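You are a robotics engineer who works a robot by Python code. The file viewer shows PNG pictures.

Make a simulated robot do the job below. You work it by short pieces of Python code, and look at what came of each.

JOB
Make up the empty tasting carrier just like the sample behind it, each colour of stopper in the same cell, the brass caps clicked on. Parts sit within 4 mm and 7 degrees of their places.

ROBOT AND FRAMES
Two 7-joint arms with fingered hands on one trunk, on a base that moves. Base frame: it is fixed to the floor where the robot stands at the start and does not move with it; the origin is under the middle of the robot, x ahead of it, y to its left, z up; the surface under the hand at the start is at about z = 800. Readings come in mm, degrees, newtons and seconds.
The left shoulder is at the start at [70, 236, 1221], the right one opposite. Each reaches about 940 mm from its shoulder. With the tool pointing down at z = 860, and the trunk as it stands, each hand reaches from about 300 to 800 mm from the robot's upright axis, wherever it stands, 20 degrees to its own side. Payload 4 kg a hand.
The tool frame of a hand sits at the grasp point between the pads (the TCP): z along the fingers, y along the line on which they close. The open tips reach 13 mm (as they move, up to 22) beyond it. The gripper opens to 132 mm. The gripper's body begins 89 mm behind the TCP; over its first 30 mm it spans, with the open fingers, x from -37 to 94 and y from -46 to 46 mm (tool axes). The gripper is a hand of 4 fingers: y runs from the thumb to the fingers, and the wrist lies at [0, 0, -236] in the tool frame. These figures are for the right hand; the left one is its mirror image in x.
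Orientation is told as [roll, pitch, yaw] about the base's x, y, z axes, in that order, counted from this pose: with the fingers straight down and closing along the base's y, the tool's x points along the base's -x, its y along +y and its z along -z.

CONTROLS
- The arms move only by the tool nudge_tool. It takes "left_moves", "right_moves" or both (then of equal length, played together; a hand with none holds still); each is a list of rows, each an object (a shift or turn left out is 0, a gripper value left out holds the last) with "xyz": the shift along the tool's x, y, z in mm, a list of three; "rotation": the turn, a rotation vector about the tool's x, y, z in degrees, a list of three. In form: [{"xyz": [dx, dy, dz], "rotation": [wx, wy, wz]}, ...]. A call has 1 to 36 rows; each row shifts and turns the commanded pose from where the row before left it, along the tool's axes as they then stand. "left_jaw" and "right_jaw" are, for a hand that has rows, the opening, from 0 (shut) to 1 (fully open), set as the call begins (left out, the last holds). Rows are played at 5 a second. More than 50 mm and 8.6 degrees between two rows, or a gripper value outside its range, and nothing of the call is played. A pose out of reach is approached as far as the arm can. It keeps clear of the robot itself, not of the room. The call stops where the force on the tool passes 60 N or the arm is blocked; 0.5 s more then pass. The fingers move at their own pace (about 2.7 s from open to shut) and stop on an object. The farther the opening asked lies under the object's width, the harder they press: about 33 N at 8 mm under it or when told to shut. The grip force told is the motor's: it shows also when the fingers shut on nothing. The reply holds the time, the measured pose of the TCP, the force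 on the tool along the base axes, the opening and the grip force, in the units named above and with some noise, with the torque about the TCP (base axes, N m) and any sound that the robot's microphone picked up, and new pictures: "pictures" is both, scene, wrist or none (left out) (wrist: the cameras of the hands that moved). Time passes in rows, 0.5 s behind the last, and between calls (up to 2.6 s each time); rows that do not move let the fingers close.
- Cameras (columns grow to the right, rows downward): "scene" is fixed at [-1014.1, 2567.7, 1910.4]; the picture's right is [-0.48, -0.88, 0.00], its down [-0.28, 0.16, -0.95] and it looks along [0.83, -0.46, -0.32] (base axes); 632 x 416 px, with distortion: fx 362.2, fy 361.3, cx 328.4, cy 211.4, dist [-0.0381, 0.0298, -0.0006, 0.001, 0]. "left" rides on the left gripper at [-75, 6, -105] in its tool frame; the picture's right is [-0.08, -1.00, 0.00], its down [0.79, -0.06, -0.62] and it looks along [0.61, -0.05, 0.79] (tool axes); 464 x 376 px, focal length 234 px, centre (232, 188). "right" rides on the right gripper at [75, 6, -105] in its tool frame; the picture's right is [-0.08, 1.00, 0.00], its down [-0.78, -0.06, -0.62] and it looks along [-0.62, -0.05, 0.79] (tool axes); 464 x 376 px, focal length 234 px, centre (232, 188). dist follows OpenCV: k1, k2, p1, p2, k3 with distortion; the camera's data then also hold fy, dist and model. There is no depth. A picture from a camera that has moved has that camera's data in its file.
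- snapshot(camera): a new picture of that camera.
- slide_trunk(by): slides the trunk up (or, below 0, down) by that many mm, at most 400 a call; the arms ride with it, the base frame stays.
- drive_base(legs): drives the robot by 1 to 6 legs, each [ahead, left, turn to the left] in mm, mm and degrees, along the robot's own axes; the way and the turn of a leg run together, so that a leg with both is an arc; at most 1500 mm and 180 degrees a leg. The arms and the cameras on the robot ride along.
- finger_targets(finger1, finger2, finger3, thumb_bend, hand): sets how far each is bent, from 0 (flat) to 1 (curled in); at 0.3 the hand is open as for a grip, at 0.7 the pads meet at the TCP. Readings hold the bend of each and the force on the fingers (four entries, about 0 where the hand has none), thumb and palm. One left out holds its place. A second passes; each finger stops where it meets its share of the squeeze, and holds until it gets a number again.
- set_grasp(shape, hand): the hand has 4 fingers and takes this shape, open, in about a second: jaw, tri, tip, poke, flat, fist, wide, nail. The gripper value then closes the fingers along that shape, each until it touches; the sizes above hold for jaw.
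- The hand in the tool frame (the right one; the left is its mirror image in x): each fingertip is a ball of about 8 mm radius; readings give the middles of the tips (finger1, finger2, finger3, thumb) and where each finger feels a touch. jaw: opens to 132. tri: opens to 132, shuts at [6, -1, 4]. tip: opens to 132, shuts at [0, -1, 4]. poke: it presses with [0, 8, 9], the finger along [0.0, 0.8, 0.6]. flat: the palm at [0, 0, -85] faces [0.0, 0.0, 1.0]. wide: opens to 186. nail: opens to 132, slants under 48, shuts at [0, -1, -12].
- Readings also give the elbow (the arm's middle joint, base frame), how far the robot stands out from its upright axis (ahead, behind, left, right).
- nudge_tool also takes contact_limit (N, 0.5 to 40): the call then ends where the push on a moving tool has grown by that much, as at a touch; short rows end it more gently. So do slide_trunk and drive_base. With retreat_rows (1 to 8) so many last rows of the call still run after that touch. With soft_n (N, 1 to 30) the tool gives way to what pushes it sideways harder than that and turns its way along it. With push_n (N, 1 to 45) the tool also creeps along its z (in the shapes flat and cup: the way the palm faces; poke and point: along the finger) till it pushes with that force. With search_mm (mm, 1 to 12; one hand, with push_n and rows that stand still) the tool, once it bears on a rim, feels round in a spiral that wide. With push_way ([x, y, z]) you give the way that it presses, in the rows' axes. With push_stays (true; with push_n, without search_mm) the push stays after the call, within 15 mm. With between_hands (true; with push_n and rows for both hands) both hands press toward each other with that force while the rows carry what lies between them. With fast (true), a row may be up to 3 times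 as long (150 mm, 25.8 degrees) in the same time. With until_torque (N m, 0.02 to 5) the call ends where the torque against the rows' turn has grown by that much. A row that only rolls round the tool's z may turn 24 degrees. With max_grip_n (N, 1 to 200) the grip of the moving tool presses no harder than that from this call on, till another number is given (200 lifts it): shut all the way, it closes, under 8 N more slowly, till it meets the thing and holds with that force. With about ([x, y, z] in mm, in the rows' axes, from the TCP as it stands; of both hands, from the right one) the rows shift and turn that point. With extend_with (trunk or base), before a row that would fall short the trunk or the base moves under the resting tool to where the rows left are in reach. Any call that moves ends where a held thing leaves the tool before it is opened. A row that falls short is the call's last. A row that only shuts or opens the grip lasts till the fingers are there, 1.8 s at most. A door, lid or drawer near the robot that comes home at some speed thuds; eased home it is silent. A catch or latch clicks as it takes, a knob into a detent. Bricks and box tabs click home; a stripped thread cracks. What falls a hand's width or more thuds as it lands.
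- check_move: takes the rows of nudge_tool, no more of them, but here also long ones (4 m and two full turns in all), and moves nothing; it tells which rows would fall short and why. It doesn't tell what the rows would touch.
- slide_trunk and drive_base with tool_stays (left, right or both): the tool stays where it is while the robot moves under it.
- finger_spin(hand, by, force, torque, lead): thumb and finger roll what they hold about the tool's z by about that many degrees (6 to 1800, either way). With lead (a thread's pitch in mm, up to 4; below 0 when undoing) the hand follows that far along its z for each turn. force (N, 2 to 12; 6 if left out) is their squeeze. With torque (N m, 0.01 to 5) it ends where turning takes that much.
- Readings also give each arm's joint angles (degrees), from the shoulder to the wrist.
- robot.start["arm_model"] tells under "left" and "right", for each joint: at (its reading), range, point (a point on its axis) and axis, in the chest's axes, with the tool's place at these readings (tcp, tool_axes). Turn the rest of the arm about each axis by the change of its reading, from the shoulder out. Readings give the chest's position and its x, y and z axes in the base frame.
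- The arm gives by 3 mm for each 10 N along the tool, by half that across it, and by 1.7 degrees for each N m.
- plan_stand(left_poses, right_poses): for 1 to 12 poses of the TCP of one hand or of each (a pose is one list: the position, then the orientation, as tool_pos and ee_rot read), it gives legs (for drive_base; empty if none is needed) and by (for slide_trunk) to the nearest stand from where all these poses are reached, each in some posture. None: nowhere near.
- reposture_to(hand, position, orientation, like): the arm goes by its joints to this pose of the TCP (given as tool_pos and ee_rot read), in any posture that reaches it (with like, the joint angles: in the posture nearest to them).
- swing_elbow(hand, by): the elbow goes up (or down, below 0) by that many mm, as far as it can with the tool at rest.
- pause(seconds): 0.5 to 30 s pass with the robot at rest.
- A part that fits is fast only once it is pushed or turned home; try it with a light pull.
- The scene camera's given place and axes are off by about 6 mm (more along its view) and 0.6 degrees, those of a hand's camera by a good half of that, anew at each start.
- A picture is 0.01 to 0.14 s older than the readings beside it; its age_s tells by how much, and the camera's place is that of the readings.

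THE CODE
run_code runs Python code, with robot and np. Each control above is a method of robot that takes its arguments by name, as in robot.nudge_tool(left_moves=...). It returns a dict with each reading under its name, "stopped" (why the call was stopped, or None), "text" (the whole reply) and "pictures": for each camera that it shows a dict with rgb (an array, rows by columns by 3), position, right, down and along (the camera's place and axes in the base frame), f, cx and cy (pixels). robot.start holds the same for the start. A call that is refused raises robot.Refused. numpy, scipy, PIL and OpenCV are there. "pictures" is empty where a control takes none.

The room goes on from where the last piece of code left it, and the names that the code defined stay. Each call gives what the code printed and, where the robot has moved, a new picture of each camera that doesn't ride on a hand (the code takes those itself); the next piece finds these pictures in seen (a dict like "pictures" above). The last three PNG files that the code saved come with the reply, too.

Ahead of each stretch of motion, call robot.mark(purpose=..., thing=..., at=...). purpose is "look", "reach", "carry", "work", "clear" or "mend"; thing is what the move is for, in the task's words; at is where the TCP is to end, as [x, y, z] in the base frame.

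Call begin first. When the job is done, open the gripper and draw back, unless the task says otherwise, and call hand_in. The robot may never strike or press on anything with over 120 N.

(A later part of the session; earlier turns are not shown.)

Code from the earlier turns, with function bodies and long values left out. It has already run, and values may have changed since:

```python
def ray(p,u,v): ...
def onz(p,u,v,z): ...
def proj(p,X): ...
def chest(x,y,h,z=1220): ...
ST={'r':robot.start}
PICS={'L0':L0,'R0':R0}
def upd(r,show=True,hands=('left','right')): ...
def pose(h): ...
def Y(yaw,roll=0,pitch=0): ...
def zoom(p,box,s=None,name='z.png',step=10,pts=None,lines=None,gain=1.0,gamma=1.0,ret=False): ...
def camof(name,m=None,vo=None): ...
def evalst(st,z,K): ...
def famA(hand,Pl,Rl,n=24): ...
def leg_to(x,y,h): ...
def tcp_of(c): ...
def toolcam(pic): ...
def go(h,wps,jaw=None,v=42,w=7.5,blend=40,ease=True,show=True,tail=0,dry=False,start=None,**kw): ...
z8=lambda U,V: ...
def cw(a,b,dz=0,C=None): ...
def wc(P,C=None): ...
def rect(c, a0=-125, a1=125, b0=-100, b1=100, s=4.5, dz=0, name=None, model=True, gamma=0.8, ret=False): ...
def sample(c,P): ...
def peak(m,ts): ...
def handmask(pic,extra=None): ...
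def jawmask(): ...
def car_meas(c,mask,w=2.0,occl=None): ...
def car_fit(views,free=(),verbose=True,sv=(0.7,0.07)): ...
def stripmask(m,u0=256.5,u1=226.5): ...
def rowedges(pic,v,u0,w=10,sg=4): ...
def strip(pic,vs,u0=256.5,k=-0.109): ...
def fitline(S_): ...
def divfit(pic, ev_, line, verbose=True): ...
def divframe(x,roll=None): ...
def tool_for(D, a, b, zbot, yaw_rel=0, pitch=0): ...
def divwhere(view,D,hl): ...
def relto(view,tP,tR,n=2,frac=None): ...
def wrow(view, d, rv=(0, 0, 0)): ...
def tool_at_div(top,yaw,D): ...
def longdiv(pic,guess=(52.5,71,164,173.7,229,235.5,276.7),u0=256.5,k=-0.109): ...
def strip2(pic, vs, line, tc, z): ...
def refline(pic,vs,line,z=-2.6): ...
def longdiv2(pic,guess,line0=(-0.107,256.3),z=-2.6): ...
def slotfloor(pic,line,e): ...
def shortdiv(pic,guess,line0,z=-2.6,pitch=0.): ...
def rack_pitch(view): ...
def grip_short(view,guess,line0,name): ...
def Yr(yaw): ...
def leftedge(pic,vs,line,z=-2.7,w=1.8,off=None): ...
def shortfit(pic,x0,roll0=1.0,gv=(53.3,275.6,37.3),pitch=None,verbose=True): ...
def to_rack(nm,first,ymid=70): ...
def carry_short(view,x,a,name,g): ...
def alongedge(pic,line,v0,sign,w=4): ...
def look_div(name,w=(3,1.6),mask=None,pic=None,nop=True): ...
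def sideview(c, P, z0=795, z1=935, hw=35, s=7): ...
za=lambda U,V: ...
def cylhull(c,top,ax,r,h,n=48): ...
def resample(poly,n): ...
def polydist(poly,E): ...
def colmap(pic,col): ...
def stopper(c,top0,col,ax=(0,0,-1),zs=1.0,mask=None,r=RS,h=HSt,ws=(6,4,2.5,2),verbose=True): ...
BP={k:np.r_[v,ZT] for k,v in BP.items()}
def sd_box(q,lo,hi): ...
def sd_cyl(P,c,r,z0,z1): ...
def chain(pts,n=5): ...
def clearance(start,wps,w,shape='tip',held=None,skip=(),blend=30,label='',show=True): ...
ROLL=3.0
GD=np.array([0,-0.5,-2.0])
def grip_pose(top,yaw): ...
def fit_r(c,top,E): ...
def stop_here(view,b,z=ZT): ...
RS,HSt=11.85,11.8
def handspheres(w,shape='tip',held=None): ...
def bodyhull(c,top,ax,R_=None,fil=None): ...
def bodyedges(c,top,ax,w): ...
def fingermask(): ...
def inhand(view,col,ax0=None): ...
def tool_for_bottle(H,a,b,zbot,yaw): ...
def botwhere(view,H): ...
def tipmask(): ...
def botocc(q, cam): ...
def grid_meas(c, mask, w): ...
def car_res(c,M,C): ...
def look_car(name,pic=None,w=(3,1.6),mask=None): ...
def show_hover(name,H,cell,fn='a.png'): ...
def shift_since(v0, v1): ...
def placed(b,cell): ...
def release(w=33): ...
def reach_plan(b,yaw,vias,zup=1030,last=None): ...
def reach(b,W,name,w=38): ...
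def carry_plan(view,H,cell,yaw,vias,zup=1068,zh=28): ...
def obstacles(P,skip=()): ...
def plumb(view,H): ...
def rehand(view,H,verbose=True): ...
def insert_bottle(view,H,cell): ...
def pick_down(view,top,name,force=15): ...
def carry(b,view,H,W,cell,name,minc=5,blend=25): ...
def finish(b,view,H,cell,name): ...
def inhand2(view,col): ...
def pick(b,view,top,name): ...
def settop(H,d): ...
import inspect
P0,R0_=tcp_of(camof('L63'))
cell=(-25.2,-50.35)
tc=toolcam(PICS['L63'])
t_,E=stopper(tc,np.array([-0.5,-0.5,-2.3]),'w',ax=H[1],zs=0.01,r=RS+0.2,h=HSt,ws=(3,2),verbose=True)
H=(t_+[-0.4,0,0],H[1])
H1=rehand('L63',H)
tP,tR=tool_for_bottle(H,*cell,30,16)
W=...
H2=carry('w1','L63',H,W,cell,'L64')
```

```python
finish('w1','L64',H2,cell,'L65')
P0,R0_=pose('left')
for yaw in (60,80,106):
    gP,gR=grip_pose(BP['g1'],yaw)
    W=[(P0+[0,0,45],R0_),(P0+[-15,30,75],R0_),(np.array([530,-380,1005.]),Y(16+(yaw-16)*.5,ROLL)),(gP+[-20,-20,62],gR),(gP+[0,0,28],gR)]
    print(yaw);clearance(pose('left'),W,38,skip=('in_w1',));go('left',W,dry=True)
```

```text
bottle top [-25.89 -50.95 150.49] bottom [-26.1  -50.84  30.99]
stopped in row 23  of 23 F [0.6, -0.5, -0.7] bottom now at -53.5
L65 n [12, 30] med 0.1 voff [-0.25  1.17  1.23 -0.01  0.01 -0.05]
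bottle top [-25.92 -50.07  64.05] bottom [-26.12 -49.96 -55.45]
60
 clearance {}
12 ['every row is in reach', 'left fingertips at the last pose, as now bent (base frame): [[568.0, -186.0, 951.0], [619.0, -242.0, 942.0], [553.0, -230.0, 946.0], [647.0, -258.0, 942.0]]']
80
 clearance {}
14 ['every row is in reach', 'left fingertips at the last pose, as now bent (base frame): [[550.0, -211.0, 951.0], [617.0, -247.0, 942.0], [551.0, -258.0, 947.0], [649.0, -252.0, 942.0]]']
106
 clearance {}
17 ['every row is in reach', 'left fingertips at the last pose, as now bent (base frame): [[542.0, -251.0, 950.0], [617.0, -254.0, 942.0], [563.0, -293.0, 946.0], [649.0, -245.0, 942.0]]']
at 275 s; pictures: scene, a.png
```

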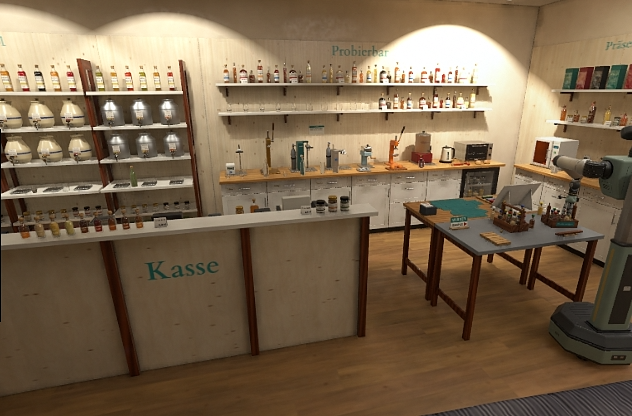

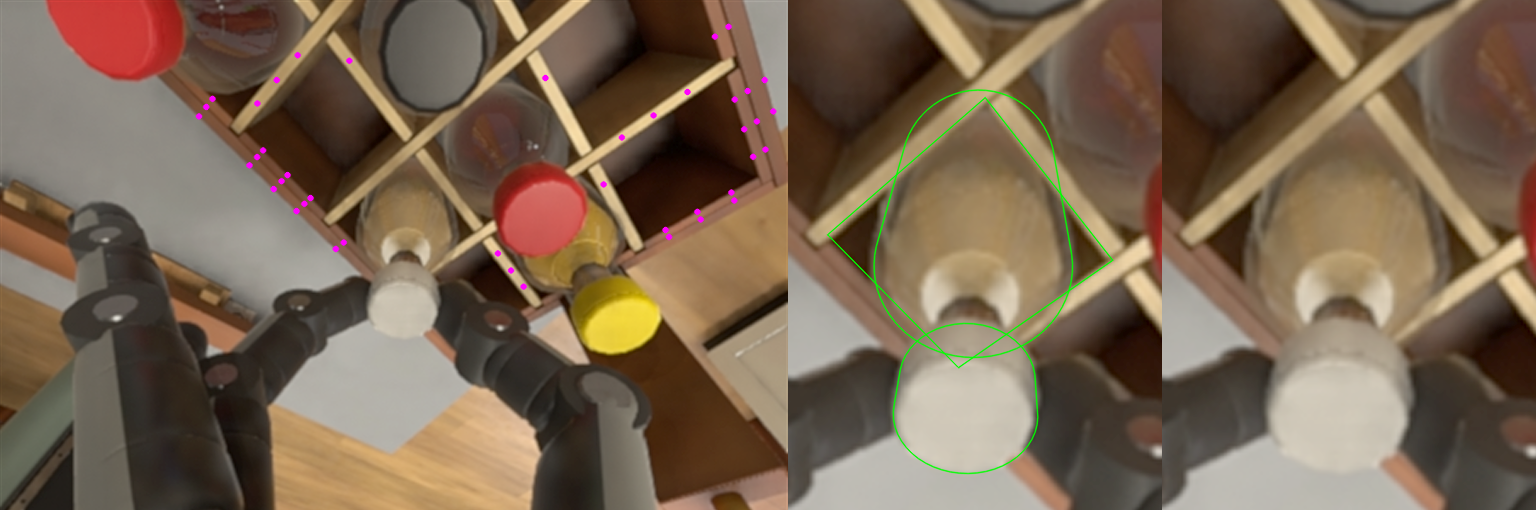

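```python
yaw=65;gP,gR=grip_pose(BP['g1'],yaw)
W=[(P0+[0,0,45],R0_),(P0+[-15,30,75],R0_),(np.array([530,-380,1005.]),Y(16+(yaw-16)*.5,ROLL)),(gP+[-20,-20,62],gR),(gP+[0,0,28],gR)]
assert clearance(pose('left'),W,38,skip=('in_w1',))>5
release(); top=reach('g1',W,'L66')
```

```text
clearance {}
open 32.1 [[-23.1, 101.2, -11.9], [0.1, 24.5, 6.1], [23.2, 101.6, -12.2], [-0.5, -25.4, 3.9]]
t 281.2 stopped None base [53.5, -327.9, -27.9] chest [56.5, -330.2, 1389.2]
left pos [631.5, -249.5, 946.0] rot [3.0, 0.2, 65.0] F [-0.5, -0.4, 0.0] T [0.0, -0.02, -0.01] w 36.7 gf 0.1 q [95.6, 54.1, -122.5, 101.6, -63.8, 0.0, -40.9]
  >> left joints allow a turn about the tool's z of: [130.0, -220.0]
stopper [ 631.99 -248.54  921.5 ] n 70 med res 0.19 mean 0.03
in tool [-1.56 -1.39 24.62] moved [-0.61  0.76  0.  ]
at 281 s; pictures: scene, a.png
```

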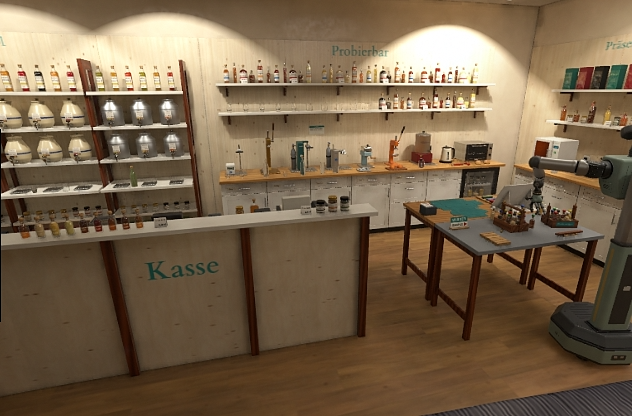

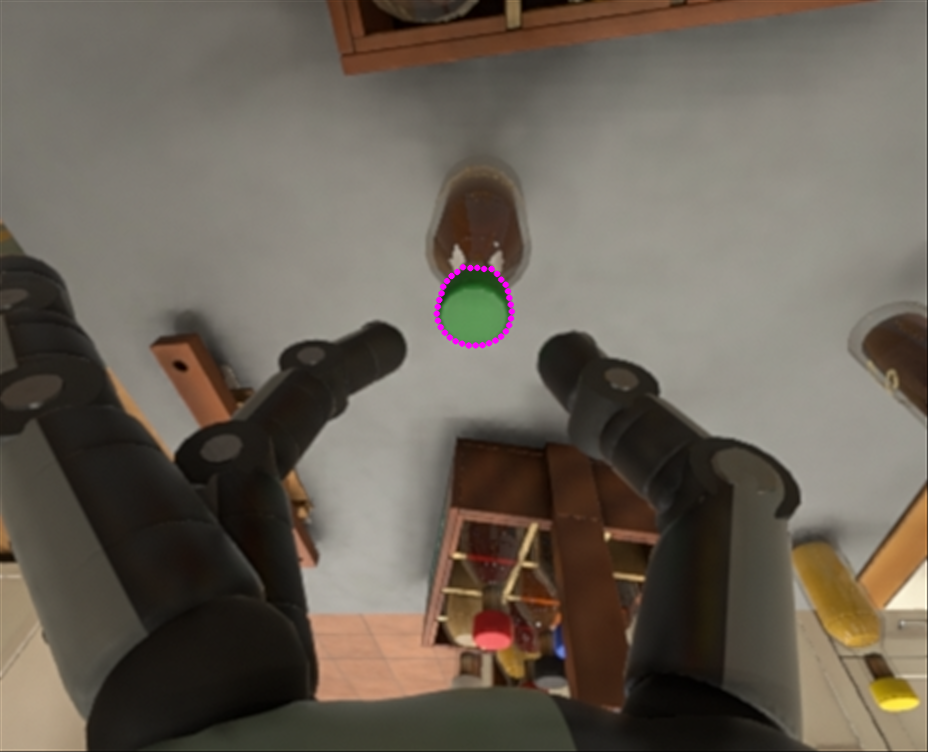

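```python
H=pick('g1','L66',top,'L67'); P0,R0_=tcp_of(camof('L67')); cell=(-75.55,-50.35)
tP,tR=tool_for_bottle(H,*cell,30,106); print(tP)
W=[(P0+[0,0,40],R0_),(np.array([560,-310,1000.]),Y(78,ROLL)),(cw(60,-125,0)*[1,1,0]+[0,0,1022],Y(96,ROLL)),(cw(-62,-105,0)*[1,1,0]+[0,0,1022],tR),(tP,tR)]
clearance((P0,R0_),W,24,held='bottle',skip=('table',),blend=25); go('left',W,dry=True,start=(P0,R0_))
# insertion clearance
e=tool_for_bottle(H,*cell,-56,106); clearance((tP,tR),[e],38,skip=())
```

```text
down [-1.54 -0.89 26.62  0.02 -0.12 -0.01]
t 284.8 stopped None base [53.5, -327.9, -27.9] chest [56.7, -330.2, 1389.2]
left pos [631.1, -246.4, 919.7] rot [3.0, 0.1, 65.0] F [-0.2, 0.2, -0.3] T [0.0, 0.0, -0.02] w 15.6 gf 15.3 q [92.2, 52.9, -122.9, 99.0, -60.9, -1.1, -42.1]
  >> left joints allow a turn about the tool's z of: [130.0, -220.0]
L67 outline shift [0. 1.] dr 0.5 score 0.7 at 0 0.61
L67 top [-0.96 -0.51 -2.04]
[ 494.72 -587.77 1012.63]
 clearance {}
13 ['every row is in reach', 'left fingertips at the last pose, as now bent (base frame): [[403.0, -590.0, 1017.0], [480.0, -592.0, 1007.0], [416.0, -634.0, 1016.0], [511.0, -583.0, 1008.0]]']
 clearance {'in_r2': (13.5, 1.0, [0.0, -38.0, -15.0]), 'in_y1': (13.4, 1.0, [0.0, -33.0, -6.0])}
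at 285 s; pictures: scene
```

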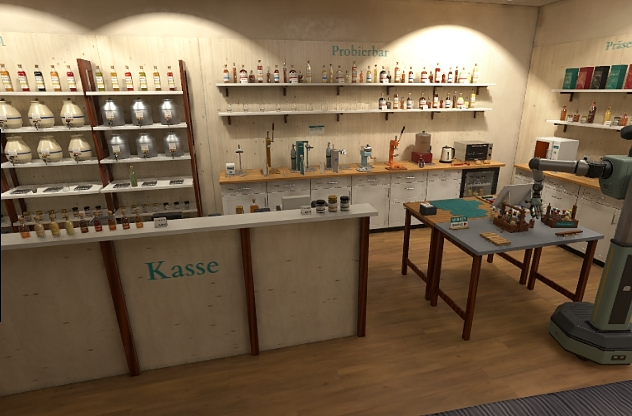

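```python
H2=carry('g1','L67',H,W,cell,'L68')
```

```text
clearance {}
t 288.7 stopped None base [53.5, -327.9, -27.9] chest [57.7, -332.1, 1390.9]
left pos [493.2, -588.3, 1011.8] rot [3.0, -0.1, 105.9] F [1.1, 0.5, -2.3] T [0.0, 0.04, 0.0] w 15.3 gf 14.6 q [96.7, 5.3, -111.8, 85.8, -67.6, 10.6, 34.8]
  >> left joints allow a turn about the tool's z of: [230.0, -140.0]
L68 n [16, 31] med 0.17 voff [-0.22  0.15 -0.62 -0.02  0.02 -0.04]
shift body/stopper (du,dv,score) [(1.5, 1.0, 0.7), (-0.5, 0.2, 0.61)]
L67 outline shift [0.25 0.25] dr 0.5 score 0.7 at 0 0.69
L68 outline shift [ 0.75 -1.  ] dr 0.5 score 0.46 at 0 0.38
bottle top [-76.11 -51.2  148.4 ] bottom [-75.95 -50.1   28.91]
at 289 s; pictures: scene, a.png
```

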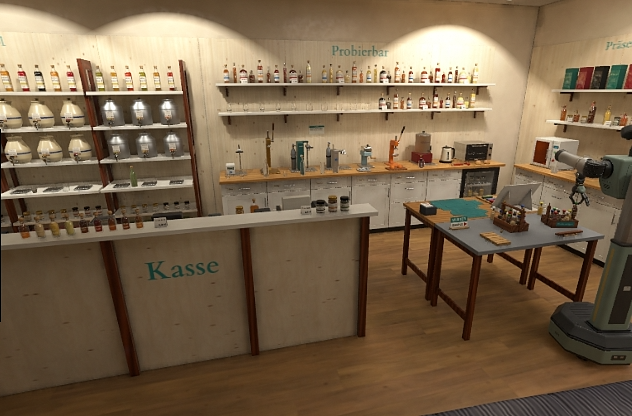

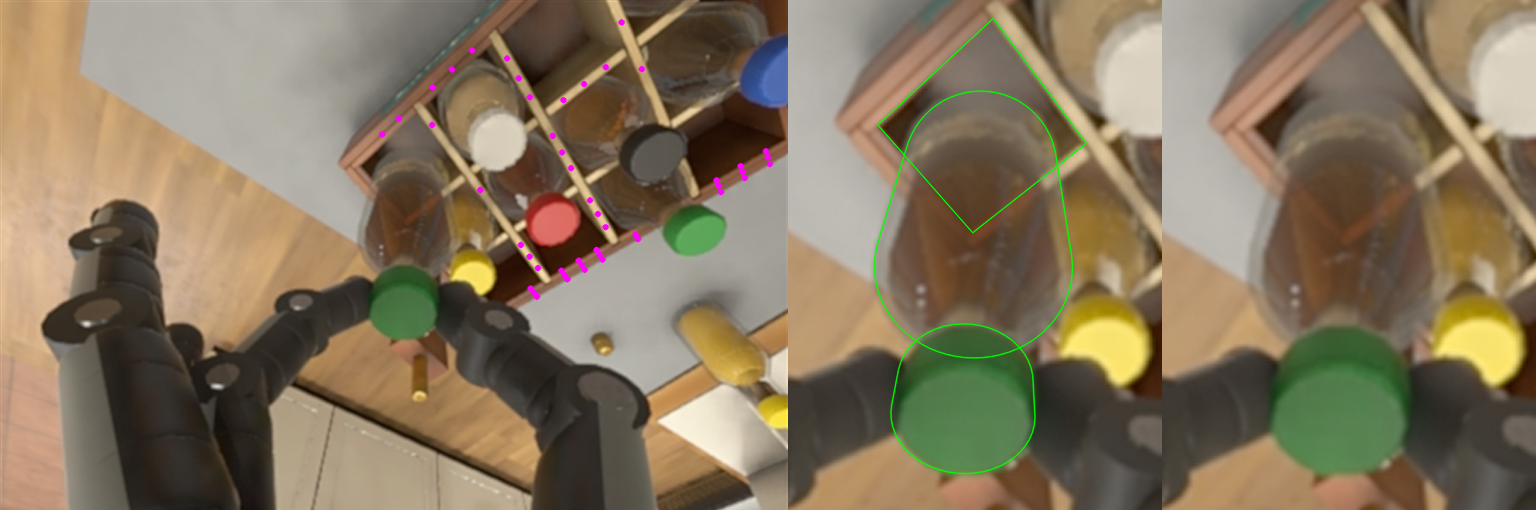

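```python
finish('g1','L68',H2,cell,'L69')
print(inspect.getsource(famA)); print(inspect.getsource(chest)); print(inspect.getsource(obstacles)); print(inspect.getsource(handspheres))
print(ST['r']['text'])
```

```text
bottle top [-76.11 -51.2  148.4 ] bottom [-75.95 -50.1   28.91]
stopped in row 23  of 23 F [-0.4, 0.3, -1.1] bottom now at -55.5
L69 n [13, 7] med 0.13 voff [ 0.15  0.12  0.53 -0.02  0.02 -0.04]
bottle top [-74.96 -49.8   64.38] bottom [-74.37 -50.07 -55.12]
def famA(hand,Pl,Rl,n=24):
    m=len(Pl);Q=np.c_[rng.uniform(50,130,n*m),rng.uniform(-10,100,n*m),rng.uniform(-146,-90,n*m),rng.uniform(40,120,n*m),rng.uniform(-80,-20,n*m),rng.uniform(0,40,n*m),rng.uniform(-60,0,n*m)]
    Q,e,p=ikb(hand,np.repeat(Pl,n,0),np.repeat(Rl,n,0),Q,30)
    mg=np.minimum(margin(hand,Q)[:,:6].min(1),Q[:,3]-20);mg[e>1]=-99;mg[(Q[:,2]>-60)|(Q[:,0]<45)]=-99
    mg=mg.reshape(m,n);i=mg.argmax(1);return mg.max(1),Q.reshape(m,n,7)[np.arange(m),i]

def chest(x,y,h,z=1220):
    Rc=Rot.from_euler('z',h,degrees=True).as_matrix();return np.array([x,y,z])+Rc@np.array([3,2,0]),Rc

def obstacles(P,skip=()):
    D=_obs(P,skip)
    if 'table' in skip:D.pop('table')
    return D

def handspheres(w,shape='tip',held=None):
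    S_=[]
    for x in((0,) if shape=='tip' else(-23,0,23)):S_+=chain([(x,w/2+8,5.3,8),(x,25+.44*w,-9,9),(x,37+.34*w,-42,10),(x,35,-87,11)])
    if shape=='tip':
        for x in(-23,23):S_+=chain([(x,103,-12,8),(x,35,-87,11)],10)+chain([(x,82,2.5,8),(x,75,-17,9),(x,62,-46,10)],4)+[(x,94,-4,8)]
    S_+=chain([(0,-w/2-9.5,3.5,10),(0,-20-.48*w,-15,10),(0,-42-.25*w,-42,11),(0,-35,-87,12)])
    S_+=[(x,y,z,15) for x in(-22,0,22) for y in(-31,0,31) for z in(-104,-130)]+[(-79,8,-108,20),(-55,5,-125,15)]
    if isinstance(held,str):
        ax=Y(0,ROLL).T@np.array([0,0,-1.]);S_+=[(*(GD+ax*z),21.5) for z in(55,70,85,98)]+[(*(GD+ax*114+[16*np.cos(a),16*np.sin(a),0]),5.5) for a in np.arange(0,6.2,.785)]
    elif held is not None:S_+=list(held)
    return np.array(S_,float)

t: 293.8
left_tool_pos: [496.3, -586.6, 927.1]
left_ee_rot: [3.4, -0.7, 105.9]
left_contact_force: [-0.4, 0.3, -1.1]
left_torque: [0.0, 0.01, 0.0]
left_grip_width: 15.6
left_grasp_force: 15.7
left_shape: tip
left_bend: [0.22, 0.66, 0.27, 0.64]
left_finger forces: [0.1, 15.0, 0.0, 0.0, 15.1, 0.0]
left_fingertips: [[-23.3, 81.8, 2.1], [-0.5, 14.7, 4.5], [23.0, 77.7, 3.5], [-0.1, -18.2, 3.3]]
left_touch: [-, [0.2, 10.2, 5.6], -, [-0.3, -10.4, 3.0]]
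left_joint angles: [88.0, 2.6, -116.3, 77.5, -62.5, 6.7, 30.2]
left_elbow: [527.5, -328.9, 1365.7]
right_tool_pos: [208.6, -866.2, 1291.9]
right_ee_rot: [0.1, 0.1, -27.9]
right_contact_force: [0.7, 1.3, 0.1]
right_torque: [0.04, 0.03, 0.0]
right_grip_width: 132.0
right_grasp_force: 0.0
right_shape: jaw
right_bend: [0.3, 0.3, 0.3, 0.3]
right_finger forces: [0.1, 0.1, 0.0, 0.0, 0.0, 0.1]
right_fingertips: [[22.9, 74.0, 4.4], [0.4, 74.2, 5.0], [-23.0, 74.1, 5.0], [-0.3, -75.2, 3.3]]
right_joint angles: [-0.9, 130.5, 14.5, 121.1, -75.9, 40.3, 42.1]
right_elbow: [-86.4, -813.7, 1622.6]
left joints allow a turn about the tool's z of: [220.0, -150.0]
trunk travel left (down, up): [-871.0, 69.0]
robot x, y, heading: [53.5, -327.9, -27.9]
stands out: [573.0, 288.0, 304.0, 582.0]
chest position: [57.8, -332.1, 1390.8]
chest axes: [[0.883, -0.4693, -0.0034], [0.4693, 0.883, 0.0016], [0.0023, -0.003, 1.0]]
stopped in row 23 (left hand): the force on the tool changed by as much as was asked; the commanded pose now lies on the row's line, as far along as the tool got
at 294 s; pictures: scene, a.png
```

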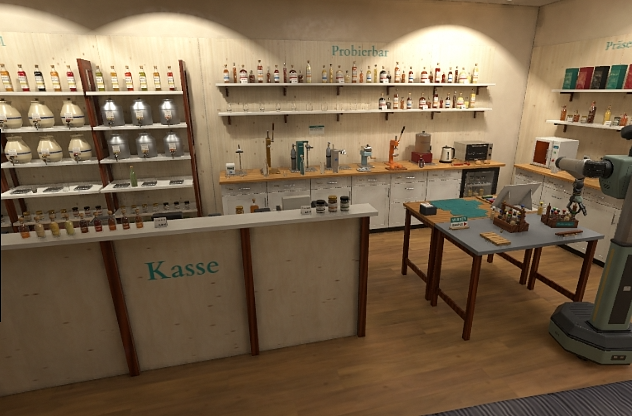

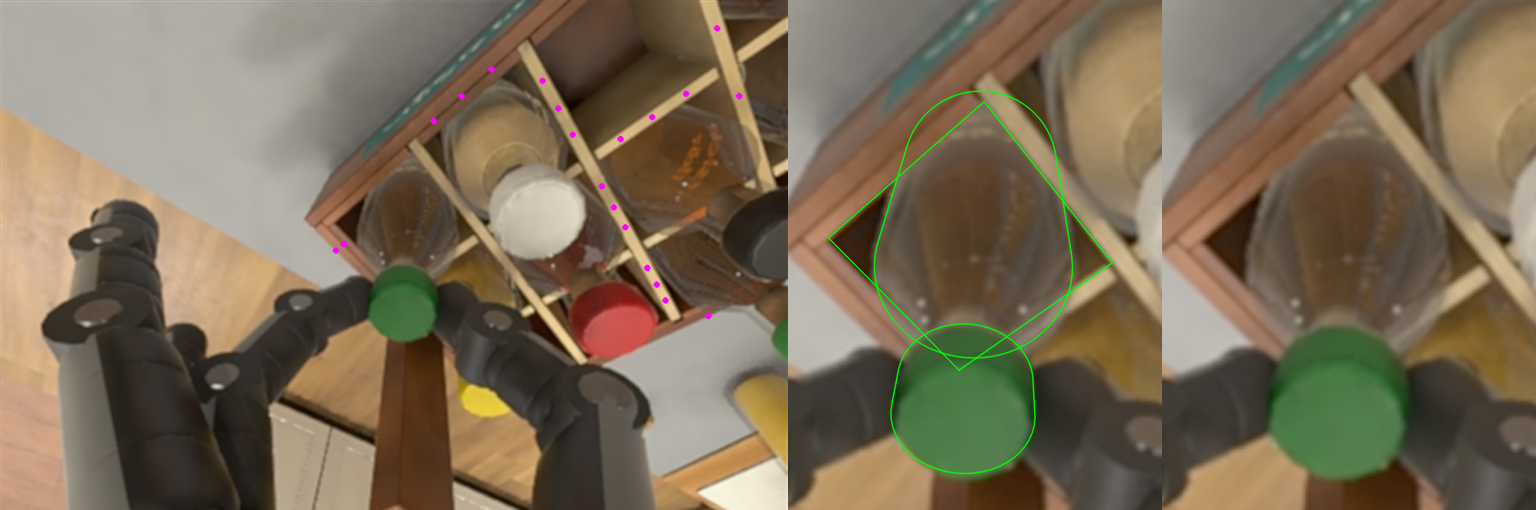

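```python
import time
K=[('y2',(806,-636,921),60),('y2up',(780,-620,1068),60),('k2',(874,-299,921),60),('b2',(836,-404,921),60),('w2',(929,-139,921),60),('w2up',(900,-170,1030),60),
   ('cBR',tuple(cw(-75.55,50.35,150)),106),('cap2',(745,-695,810),60),('cap1',(699,40,810),60),('bar',(400,-381,820),76),('pinR',(523,-641,1010),61),('pinL',(629,-449,1010),61)]
res=[];t0=time.time()
for x,y in [(130,-280),(150,-270),(170,-260),(190,-250),(210,-240),(150,-240),(180,-220),(220,-210),(120,-290)]:
    for h in (-35,-42,-50,-58):
        for z in (1330,):
            m,Q=evalst((x,y,h),z,K);res.append((x,y,h,z,m));print((x,y,h,z),'leg',round(np.hypot(x-300,y+605)),m.round(0))
print(time.time()-t0)
```

```text
(130, -280, -35, 1330) leg 367 [-99. -99.  20.  21.  19.  11.  19. -99.  37.  21.  17.  21.]
(130, -280, -42, 1330) leg 367 [-99.  10.  20.  21.  19.   8.  19. -99.  33.  18.  22.  20.]
(130, -280, -50, 1330) leg 367 [  9.  13.  17.  20.  16. -99.  12. -99.  29.  14.  21.  16.]
(130, -280, -58, 1330) leg 367 [ 20.  11.  16.  18.  14. -99.  20.   9.  23.  10.  20.  11.]
(150, -270, -35, 1330) leg 367 [-99. -99.  21.  22.  20.  12.  17. -99.  38.  21.  15.  23.]
(150, -270, -42, 1330) leg 367 [-99.  12.  21.  21.  19.   8.  21. -99.  40.  19.  22.  21.]
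(150, -270, -50, 1330) leg 367 [ 13.  14.  18.  20.  16. -99.  21. -99.  33.  15.  22.  17.]
(150, -270, -58, 1330) leg 367 [ 20.  13.  15.  18.  16. -99.  21.  11.  21.  11.  23.  14.]
(170, -260, -35, 1330) leg 369 [-99. -99.  21.  22.  19.  11.  15. -99.  37.  20.  12.  22.]
(170, -260, -42, 1330) leg 369 [-99.  13.  20.  22.  18.   6.  22. -99.  36.  20.  21.  21.]
(170, -260, -50, 1330) leg 369 [ 17.  15.  17.  21.  15. -99.  18. -99.  30.  16.  23.  19.]
(170, -260, -58, 1330) leg 369 [ 20.  14.  15.  19.  15. -99.  17.  12.  22.  12.  22.  13.]
(190, -250, -35, 1330) leg 372 [-99.   1.  20.  22.  18.  11.  13. -99.  34.  22.  10.  24.]
(190, -250, -42, 1330) leg 372 [-99.  14.  21.  21.  17.   7.  20. -99.  32.  20.  18.  22.]
(190, -250, -50, 1330) leg 372 [ 19.  16.  19.  20.  14. -99.  23. -99.  28.  17.  24.  20.]
(190, -250, -58, 1330) leg 372 [20. 11. 14. 19. 14.  1. 21. 14. 17. 13. 21. 14.]
(210, -240, -35, 1330) leg 376 [-99.   3.  22.  23.  19.  12.  11. -99.  30.  19.   7.  24.]
(210, -240, -42, 1330) leg 376 [-99.  15.  21.  22.  18.   6.  17. -99.  29.  21.  16.  21.]
(210, -240, -50, 1330) leg 376 [ 20.  16.  19.  21.  14. -99.  22. -99.  28.  18.  24.  20.]
(210, -240, -58, 1330) leg 376 [21. 16. 14. 19. 15.  2. 21. 15. 18. 15. 23. 13.]
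(150, -240, -35, 1330) leg 395 [-99. -99.  21.  21.  17.  12.  12. -99.  36.  23.  10.  23.]
(150, -240, -42, 1330) leg 395 [-99. -99.  21.  21.  17.   9.  21. -99.  38.  22.  19.  22.]
(150, -240, -50, 1330) leg 395 [-99.  13.  19.  21.  17.   2.  22. -99.  37.  18.  22.  17.]
(150, -240, -58, 1330) leg 395 [ 19.  14.  17.  18.  13. -99.  19. -99.  22.  14.  21.  16.]
(180, -220, -35, 1330) leg 403 [-99. -99.  22.  22.  20.  12.   7. -99.  34.  21.   5.  24.]
(180, -220, -42, 1330) leg 403 [-99. -99.  20.  22.  19.   9.  16. -99.  32.  21.  15.  23.]
(180, -220, -50, 1330) leg 403 [-99.  14.  19.  21.  16.   1.  22. -99.  25.  21.  24.  20.]
(180, -220, -58, 1330) leg 403 [ 19.  15.  17.  20.  13. -99.  22. -99.  22.  17.  20.  18.]
(220, -210, -35, 1330) leg 403 [-99. -99.  22.  23.  19.  12.   4. -99.  27.  17. -99.  24.]
(220, -210, -42, 1330) leg 403 [-99.  11.  21.  22.  17.   8.  14. -99.  25.  20.  11.  22.]
(220, -210, -50, 1330) leg 403 [ 12.  15.  18.  21.  14. -99.  22. -99.  25.  21.  20.  21.]
(220, -210, -58, 1330) leg 403 [ 20.  16.  16.  19.  17. -99.  21.  -2.  15.  19.  24.  17.]
(120, -290, -35, 1330) leg 363 [-99. -99.  20.  21.  19.  10.  20. -99.  34.  21.  19.  22.]
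(120, -290, -42, 1330) leg 363 [-99.   9.  19.  21.  18.   8.  22. -99.  42.  17.  24.  20.]
(120, -290, -50, 1330) leg 363 [  8.  12.  17.  20.  16.   1.  17. -99.  25.  13.  21.  16.]
(120, -290, -58, 1330) leg 363 [ 20.  13.  15.  18.  13. -99.  20.  10.  20.   9.  22.  10.]
5.598167657852173
at 294 s; pictures: none, as the robot has not moved
```

```python
K=[('y2',(806,-636,921),60),('y2up',(740,-600,1068),60),('k2',(874,-299,921),106),('b2',(836,-404,921),106),('w2',(929,-139,921),60),('w2hov',(929,-139,960),60),('w2up',(900,-230,1000),30),('w2up2',(760,-400,1030),0),
   ('cBR',tuple(cw(-75.55,50.35,150)),106),('cBL',tuple(cw(75.55,50.35,150)),-74),('cap2',(745,-695,810),60),('cap1',(699,40,810),60),('cap1up',(600,0,900),60),('bar',(400,-381,820),76),('barup',(450,-430,1040),76),('pinR',(523,-641,1010),61),('pinL',(629,-449,1010),61)]
print([k[0] for k in K])
for st in [(170,-260,-55),(190,-250,-55),(190,-250,-60),(175,-262,-60)]:
    for z in (1300,1340,1380):
        m,Q=evalst(st,z,K);print(st,z,m.round(0).astype(int))
m,Q=evalst((190,-250,-58),1340,K)
for k,mm,q in zip(K,m,Q):print(k[0],round(mm),q.round())
print([ (j['range']) for j in robot.start['arm_model']['left']['joints']] if 'joints' in robot.start['arm_model']['left'] else robot.start['arm_model']['left'].keys())
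zoom(seen['scene'],(390,160,632,380),5,'a.png',step=0)
```

```text
['y2', 'y2up', 'k2', 'b2', 'w2', 'w2hov', 'w2up', 'w2up2', 'cBR', 'cBL', 'cap2', 'cap1', 'cap1up', 'bar', 'barup', 'pinR', 'pinL']
(170, -260, -55) 1300 [ 19  14  12  16   8   2 -99   7  21  17  12  28   6   9 -99  24  14]
(170, -260, -55) 1340 [ 20  16  18  20  14   7   2  11  22  17   1  21  11  15 -99  24  17]
(170, -260, -55) 1380 [ 22  18  23  23  23  15   9  13  22  18 -99  14  15  21 -99  21  17]
(190, -250, -55) 1300 [ 18  15  13  17   8   2 -99   6  22  17  12  27   3  10 -99  22  15]
(190, -250, -55) 1340 [ 21  15  17  21  15   8   1  12  19  19   3  23   8  16 -99  23  17]
(190, -250, -55) 1380 [ 23  18  23  23  22  17   8  15  23  20 -99   9  13  20   2  24  19]
(190, -250, -60) 1300 [ 19  14   7  15  17  11 -99   4  20  15  23  20   2   7 -99  23  11]
(190, -250, -60) 1340 [ 22  15  15  19  21  17   2   7  20  17  16  14   9  14 -99  23  13]
(190, -250, -60) 1380 [ 23  16  22  23  24  20   8  11  22  19   6   7  12  21 -99  23  16]
(175, -262, -60) 1300 [ 19  14   7  14  10  10 -99   2  16  15  23  22   3   6 -99  21  11]
(175, -262, -60) 1340 [ 22  15  14  18  21  15   3   6  21  16  18  14  10  12 -99  23  13]
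(175, -262, -60) 1380 [ 24  17  22  23  29  18   7  10  21  17   8   7  14  19 -99  23  16]
y2 20 [  94.   27. -127.   58.  -61.   21.  -27.]
y2up 16 [ 118.   34. -131.   88.  -66.   24.  -11.]
k2 16 [ 107.   82. -129.   95.  -68.    0.   -3.]
b2 19 [ 102.   67. -126.   95.  -65.    2.   12.]
w2 19 [ 57.  98. -83.  85. -65.   6. -73.]
w2hov 10 [ 70. 100. -87.  87. -74.   4. -74.]
w2up 1 [ 53.  94. -61.  95. -83.   2. -90.]
w2up2 9 [ 129.   68. -138.  117.  -74.    7.  -78.]
cBR 17 [ 108.   24. -119.   98.  -67.   14.   57.]
cBL 18 [ 116.   46. -128.  118.  -66.    8. -129.]
cap2 12 [  78.    7. -135.   32.  -52.   30.  -22.]
cap1 18 [  48.  113. -129.  110.  -11.   -4.  -76.]
cap1up 8 [  54.  136. -126.  136.  -26.  -16.  -82.]
bar 15 [  71.   20. -123.  129.  -69.  -38.   61.]
barup -99 [ 99.  30. -96. 143. -83.   5.  67.]
pinR 24 [ 111.   15. -123.  101.  -60.   15.   23.]
pinL 15 [ 116.   53. -126.  129.  -69.    3.   11.]
dict_keys(['at', 'range', 'point', 'axis', 'slides', 'tcp', 'tool_axes'])
at 294 s; pictures: a.png
```

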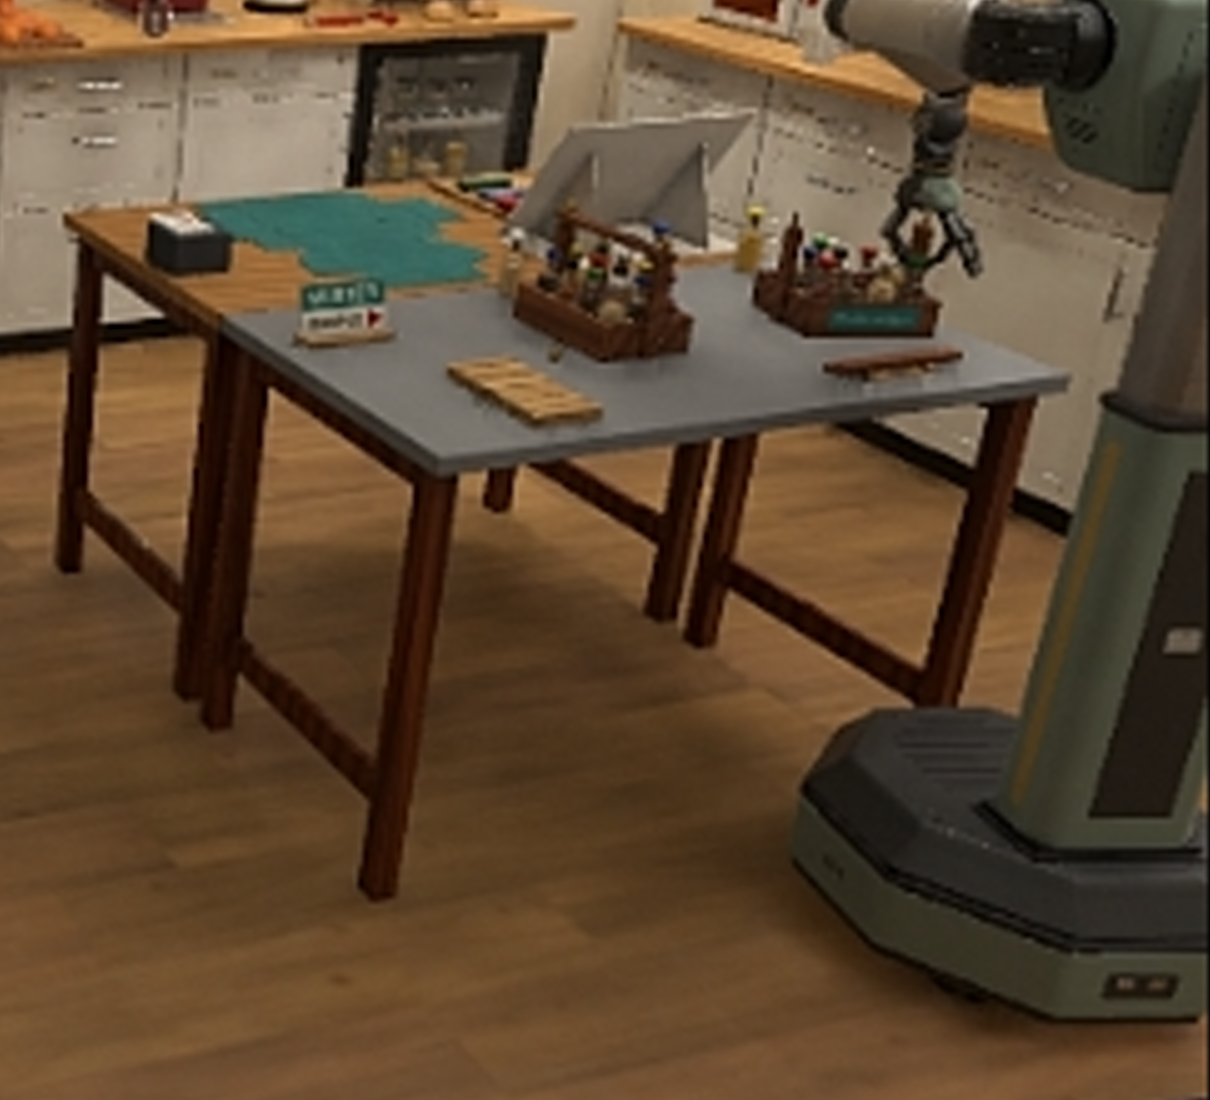

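```python
c=camof('L62')
for uv in [(5,17),(100,75),(210,142),(300,195),(450,285)]: print('edge',onz(c,uv,802).round())
c=camof('L68')
for uv in [(48,43),(120,88),(205,138),(50,5)]: print('edge68',onz(c,uv,802).round())
# column silhouette in L62
c=camof('L62')
for uv in [(241,200),(272,200),(237,330),(290,330)]:
    d=ray(c,uv); d=d[1] if isinstance(d,tuple) else d; p=np.array(c['position']); n=np.array([-d[1],d[0]])/np.hypot(*d[:2]); print('col',uv,round(float(n@(np.array([53.5,-328])-p[:2])),1), (p+d*np.hypot(*(p[:2]-[53.5,-328]))/np.hypot(*d[:2])).round())
K=[('y2',(806,-636,921),60),('y2up',(740,-600,1068),60),('cF',tuple(cw(25.2,-50.35,200)),106),('k2',(874,-299,921),106),('b2',(836,-404,921),106),('w2',(929,-139,921),60),('w2hov',(929,-139,960),60),('w2up',(900,-260,990),30),('w2up2',(760,-420,1030),0),
   ('cBR',tuple(cw(-75.55,50.35,150)),196),('cBL',tuple(cw(75.55,50.35,150)),-74),('cap2',(745,-695,810),60),('cap1',(699,40,810),60),('cap1up',(600,0,860),60),('bar',(400,-381,820),76),('barhov',(400,-381,870),76),('barup',(490,-500,980),66),('pinR',(523,-641,1010),61),('pinL',(629,-449,1010),61)]
print([k[0] for k in K])
for st in [(140,-270,-55),(155,-255,-57),(165,-255,-55)]:
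    for z in (1310,1390):
        m,Q=evalst(st,z,K);print(st,z,m.round(0).astype(int))
m,Q=evalst((155,-255,-57),1390,K)
for k,mm,q in zip(K,m,Q):print(k[0],round(mm),q.round())
print(robot.start['arm_model']['left']['range'])
```

```text
Traceback (most recent call last):
  File "code117", line 2, in <module>
    for uv in [(5,17),(100,75),(210,142),(300,195),(450,285)]: print('edge',onz(c,uv,802).round())
                                                                            ~~~^^^^^^^^^^
TypeError: onz() missing 1 required positional argument: 'z'
at 294 s; pictures: none, as the robot has not moved
```

```python
c=camof('L62')
for uv in [(5,17),(100,75),(210,142),(300,195),(450,285)]: print('edge',onz(c,*uv,802).round())
c=camof('L68')
for uv in [(48,43),(120,88),(205,138),(50,5)]: print('edge68',onz(c,*uv,802).round())
c=camof('L62')
for uv in [(241,200),(272,200),(237,330),(290,330)]:
    d=ray(c,*uv); d=d[1] if isinstance(d,tuple) else d; p=np.array(c['position']); n=np.array([-d[1],d[0]])/np.hypot(*d[:2]); print('col',uv,round(float(n@(np.array([53.5,-328])-p[:2])),1), (p+d*np.hypot(*(p[:2]-[53.5,-328]))/np.hypot(*d[:2])).round())
K=[('y2',(806,-636,921),60),('y2up',(740,-600,1068),60),('cF',tuple(cw(25.2,-50.35,200)),106),('k2',(874,-299,921),106),('b2',(836,-404,921),106),('w2',(929,-139,921),60),('w2hov',(929,-139,960),60),('w2up',(900,-260,990),30),('w2up2',(760,-420,1030),0),
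   ('cBR',tuple(cw(-75.55,50.35,150)),196),('cBL',tuple(cw(75.55,50.35,150)),-74),('cap2',(745,-695,810),60),('cap1',(699,40,810),60),('cap1up',(600,0,860),60),('bar',(400,-381,820),76),('barhov',(400,-381,870),76),('barup',(490,-500,980),66),('pinR',(523,-641,1010),61),('pinL',(629,-449,1010),61)]
print([k[0] for k in K])
for st in [(140,-270,-55),(155,-255,-57),(165,-255,-55)]:
    for z in (1310,1390):
        m,Q=evalst(st,z,K);print(st,z,m.round(0).astype(int))
m,Q=evalst((155,-255,-57),1390,K)
for k,mm,q in zip(K,m,Q):print(k[0],round(mm),q.round())
print(robot.start['arm_model']['left']['range'])
```

```text
edge [476. 264. 802.]
edge [456. 180. 802.]
edge [426.  53. 802.]
edge [396. -87. 802.]
edge [ 314. -449.  802.]
edge68 [ 260. -626.  802.]
edge68 [ 346. -648.  802.]
edge68 [ 471. -676.  802.]
edge68 [ 267. -586.  802.]
col (241, 200) 186.8 [ -38. -163.  315.]
col (272, 200) 62.2 [  18. -277.  324.]
col (237, 330) 187.1 [ -38. -163.  811.]
col (290, 330) 59.6 [  19. -279.  809.]
['y2', 'y2up', 'cF', 'k2', 'b2', 'w2', 'w2hov', 'w2up', 'w2up2', 'cBR', 'cBL', 'cap2', 'cap1', 'cap1up', 'bar', 'barhov', 'barup', 'pinR', 'pinL']
(140, -270, -55) 1310 [19 15 15 14 17  9  1  4  9 12 16  3 28 16  9  1 14 23 13]
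(140, -270, -55) 1390 [ 14  18  13  24  24  25  18  15  15  12  20 -99  14  17  22  14  20  23  18]
(155, -255, -57) 1310 [19 12 15 13 17 10  3  2  9 11 15  7 25 13 10  2 14 20 15]
(155, -255, -57) 1390 [ 18  18  17  24  25  25  17  13  15  15  20 -99  12  12  23  15  20  22  18]
(165, -255, -55) 1310 [19 15 16 14 18  8  3  4 11 10 18  5 23 12 11  3 15 24 16]
(165, -255, -55) 1390 [ 17  18  18  24  24  25  17  15  16  20  18 -99  13  14  23  15  21  24  19]
y2 18 [  85.   20. -129.   38.  -59.   27.  -35.]
y2up 18 [ 110.   34. -129.   80.  -66.   20.  -18.]
cF 17 [ 115.   39. -123.  127.  -65.    5.   66.]
k2 24 [  91.   75. -122.   83.  -60.    4.   -9.]
b2 24 [  90.   62. -121.   83.  -60.    4.    4.]
w2 25 [  85.   88. -118.   71.  -59.   10.  -77.]
w2hov 17 [ 69.  91. -93.  73. -67.   7. -80.]
w2up 13 [ 108.   82. -128.   83.  -71.    5.  -92.]
w2up2 15 [ 114.   64. -132.  105.  -69.    5.  -85.]
cBR 18 [ 100.   25. -118.   92.  -66.    9.  139.]
cBL 19 [ 107.   48. -126.  110.  -65.    3. -138.]
cap2 -99 [  67.    0. -146.    9.  -43.   45.  -20.]
cap1 9 [  56.  103. -138.   98.   -9.   -1.  -72.]
cap1up 14 [  51.  113. -133.  121.  -10.  -16.  -76.]
bar 23 [  65.   29. -124.  121.  -60.  -41.   41.]
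barhov 15 [  70.   29. -120.  129.  -69.  -38.   51.]
barup 20 [  99.   31. -122.  124.  -63.   -8.   32.]
pinR 23 [ 104.   18. -124.   96.  -60.   11.   15.]
pinL 18 [ 109.   54. -129.  122.  -65.   -2.    1.]
[[-66.0, 170.0], [-23.0, 147.0], [-147.0, 147.0], [2.0, 144.0], [-84.0, 84.0], [-115.0, 115.0], [-172.0, 172.0]]
at 294 s; pictures: none, as the robot has not moved
```

```python
P0,R0_=pose('left'); W=[(P0+[0,0,50],R0_),(P0+[5,0,108],Y(106,ROLL))]
assert clearance((P0,R0_),W,34,skip=('in_g1',))>5
release(); go('left',W,v=42,show=False)
robot.mark(purpose='reach',thing='yellow-stoppered bottle',at=[805.8,-635.8,921.5])
leg=leg_to(160,-258,-56); print(leg)
r=upd(robot.drive_base(legs=[leg],tool_stays='left'),True,('left','right')); print(r['text'][-400:])
```

```text
clearance {'in_r2': (13.7, 0.0, [0.0, -36.0, -15.0]), 'in_w1': (13.5, 0.0, [0.0, -31.0, -6.0])}
open 31.9 [[-23.4, 101.6, -11.0], [0.2, 24.4, 5.9], [23.7, 99.6, -10.3], [-0.2, -25.9, 2.1]]
[32.80801775279378, 124.423165605495, -28.1]
t 301.7 stopped None base [161.4, -259.7, -56.1] chest [160.8, -262.4, 1396.4]
left pos [500.8, -589.3, 1035.7] rot [2.9, 0.1, 105.8] F [0.5, 0.6, 0.0] T [-0.01, 0.0, 0.0] w 31.9 gf 0.1 q [96.7, 28.7, -107.4, 110.6, -72.1, 1.6, 63.0]
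right pos [43.8, -806.6, 1293.5] rot [0.1, 0.1, -56.2] F [0.2, 1.2, -0.5] T [0.02, 0.01, 0.01] w 132.0 gf 0.0 q [-1.2, 129.9, 14.2, 121.5, -75.5, 39.4, 42.4]
23.0, 74.1, 5.0], [-0.3, -75.2, 3.3]]
right_joint angles: [-1.2, 129.9, 14.2, 121.5, -75.5, 39.4, 42.4]
right_elbow: [-193.8, -620.7, 1622.7]
trunk travel left (down, up): [-877.0, 63.0]
robot x, y, heading: [161.4, -259.7, -56.1]
stands out: [513.0, 288.0, 447.0, 583.0]
chest position: [160.8, -262.4, 1396.4]
chest axes: [[0.558, -0.8299, -0.0031], [0.8299, 0.558, 0.0005], [0.0013, -0.0029, 1.0]]
at 302 s; pictures: scene
```

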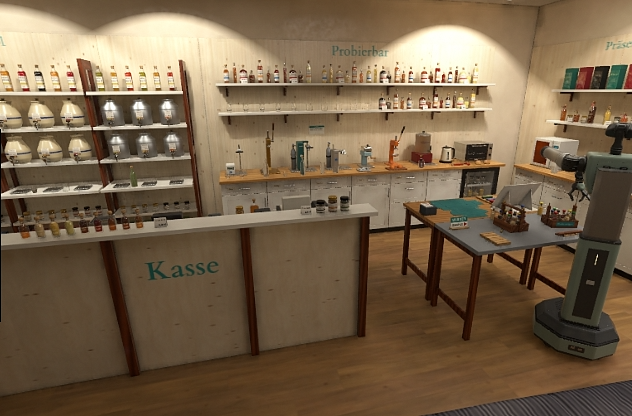

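```python
look_car('L70'); c=camof('L70')
zoom(PICS['L70'],(0,0,464,376),2.4,'a.png',step=20,pts=[proj(c,BP['y2']),proj(c,[745,-695,817]),proj(c,cw(-109.3,0.2,130.2))])
zoom(seen['scene'],(470,160,600,260),9,'b.png',step=10)
```

```text
L70 n [18, 35] med 0.22 voff [ 0.27 -0.3  -0.36 -0.03  0.   -0.08]
at 302 s; pictures: a.png, b.png
```

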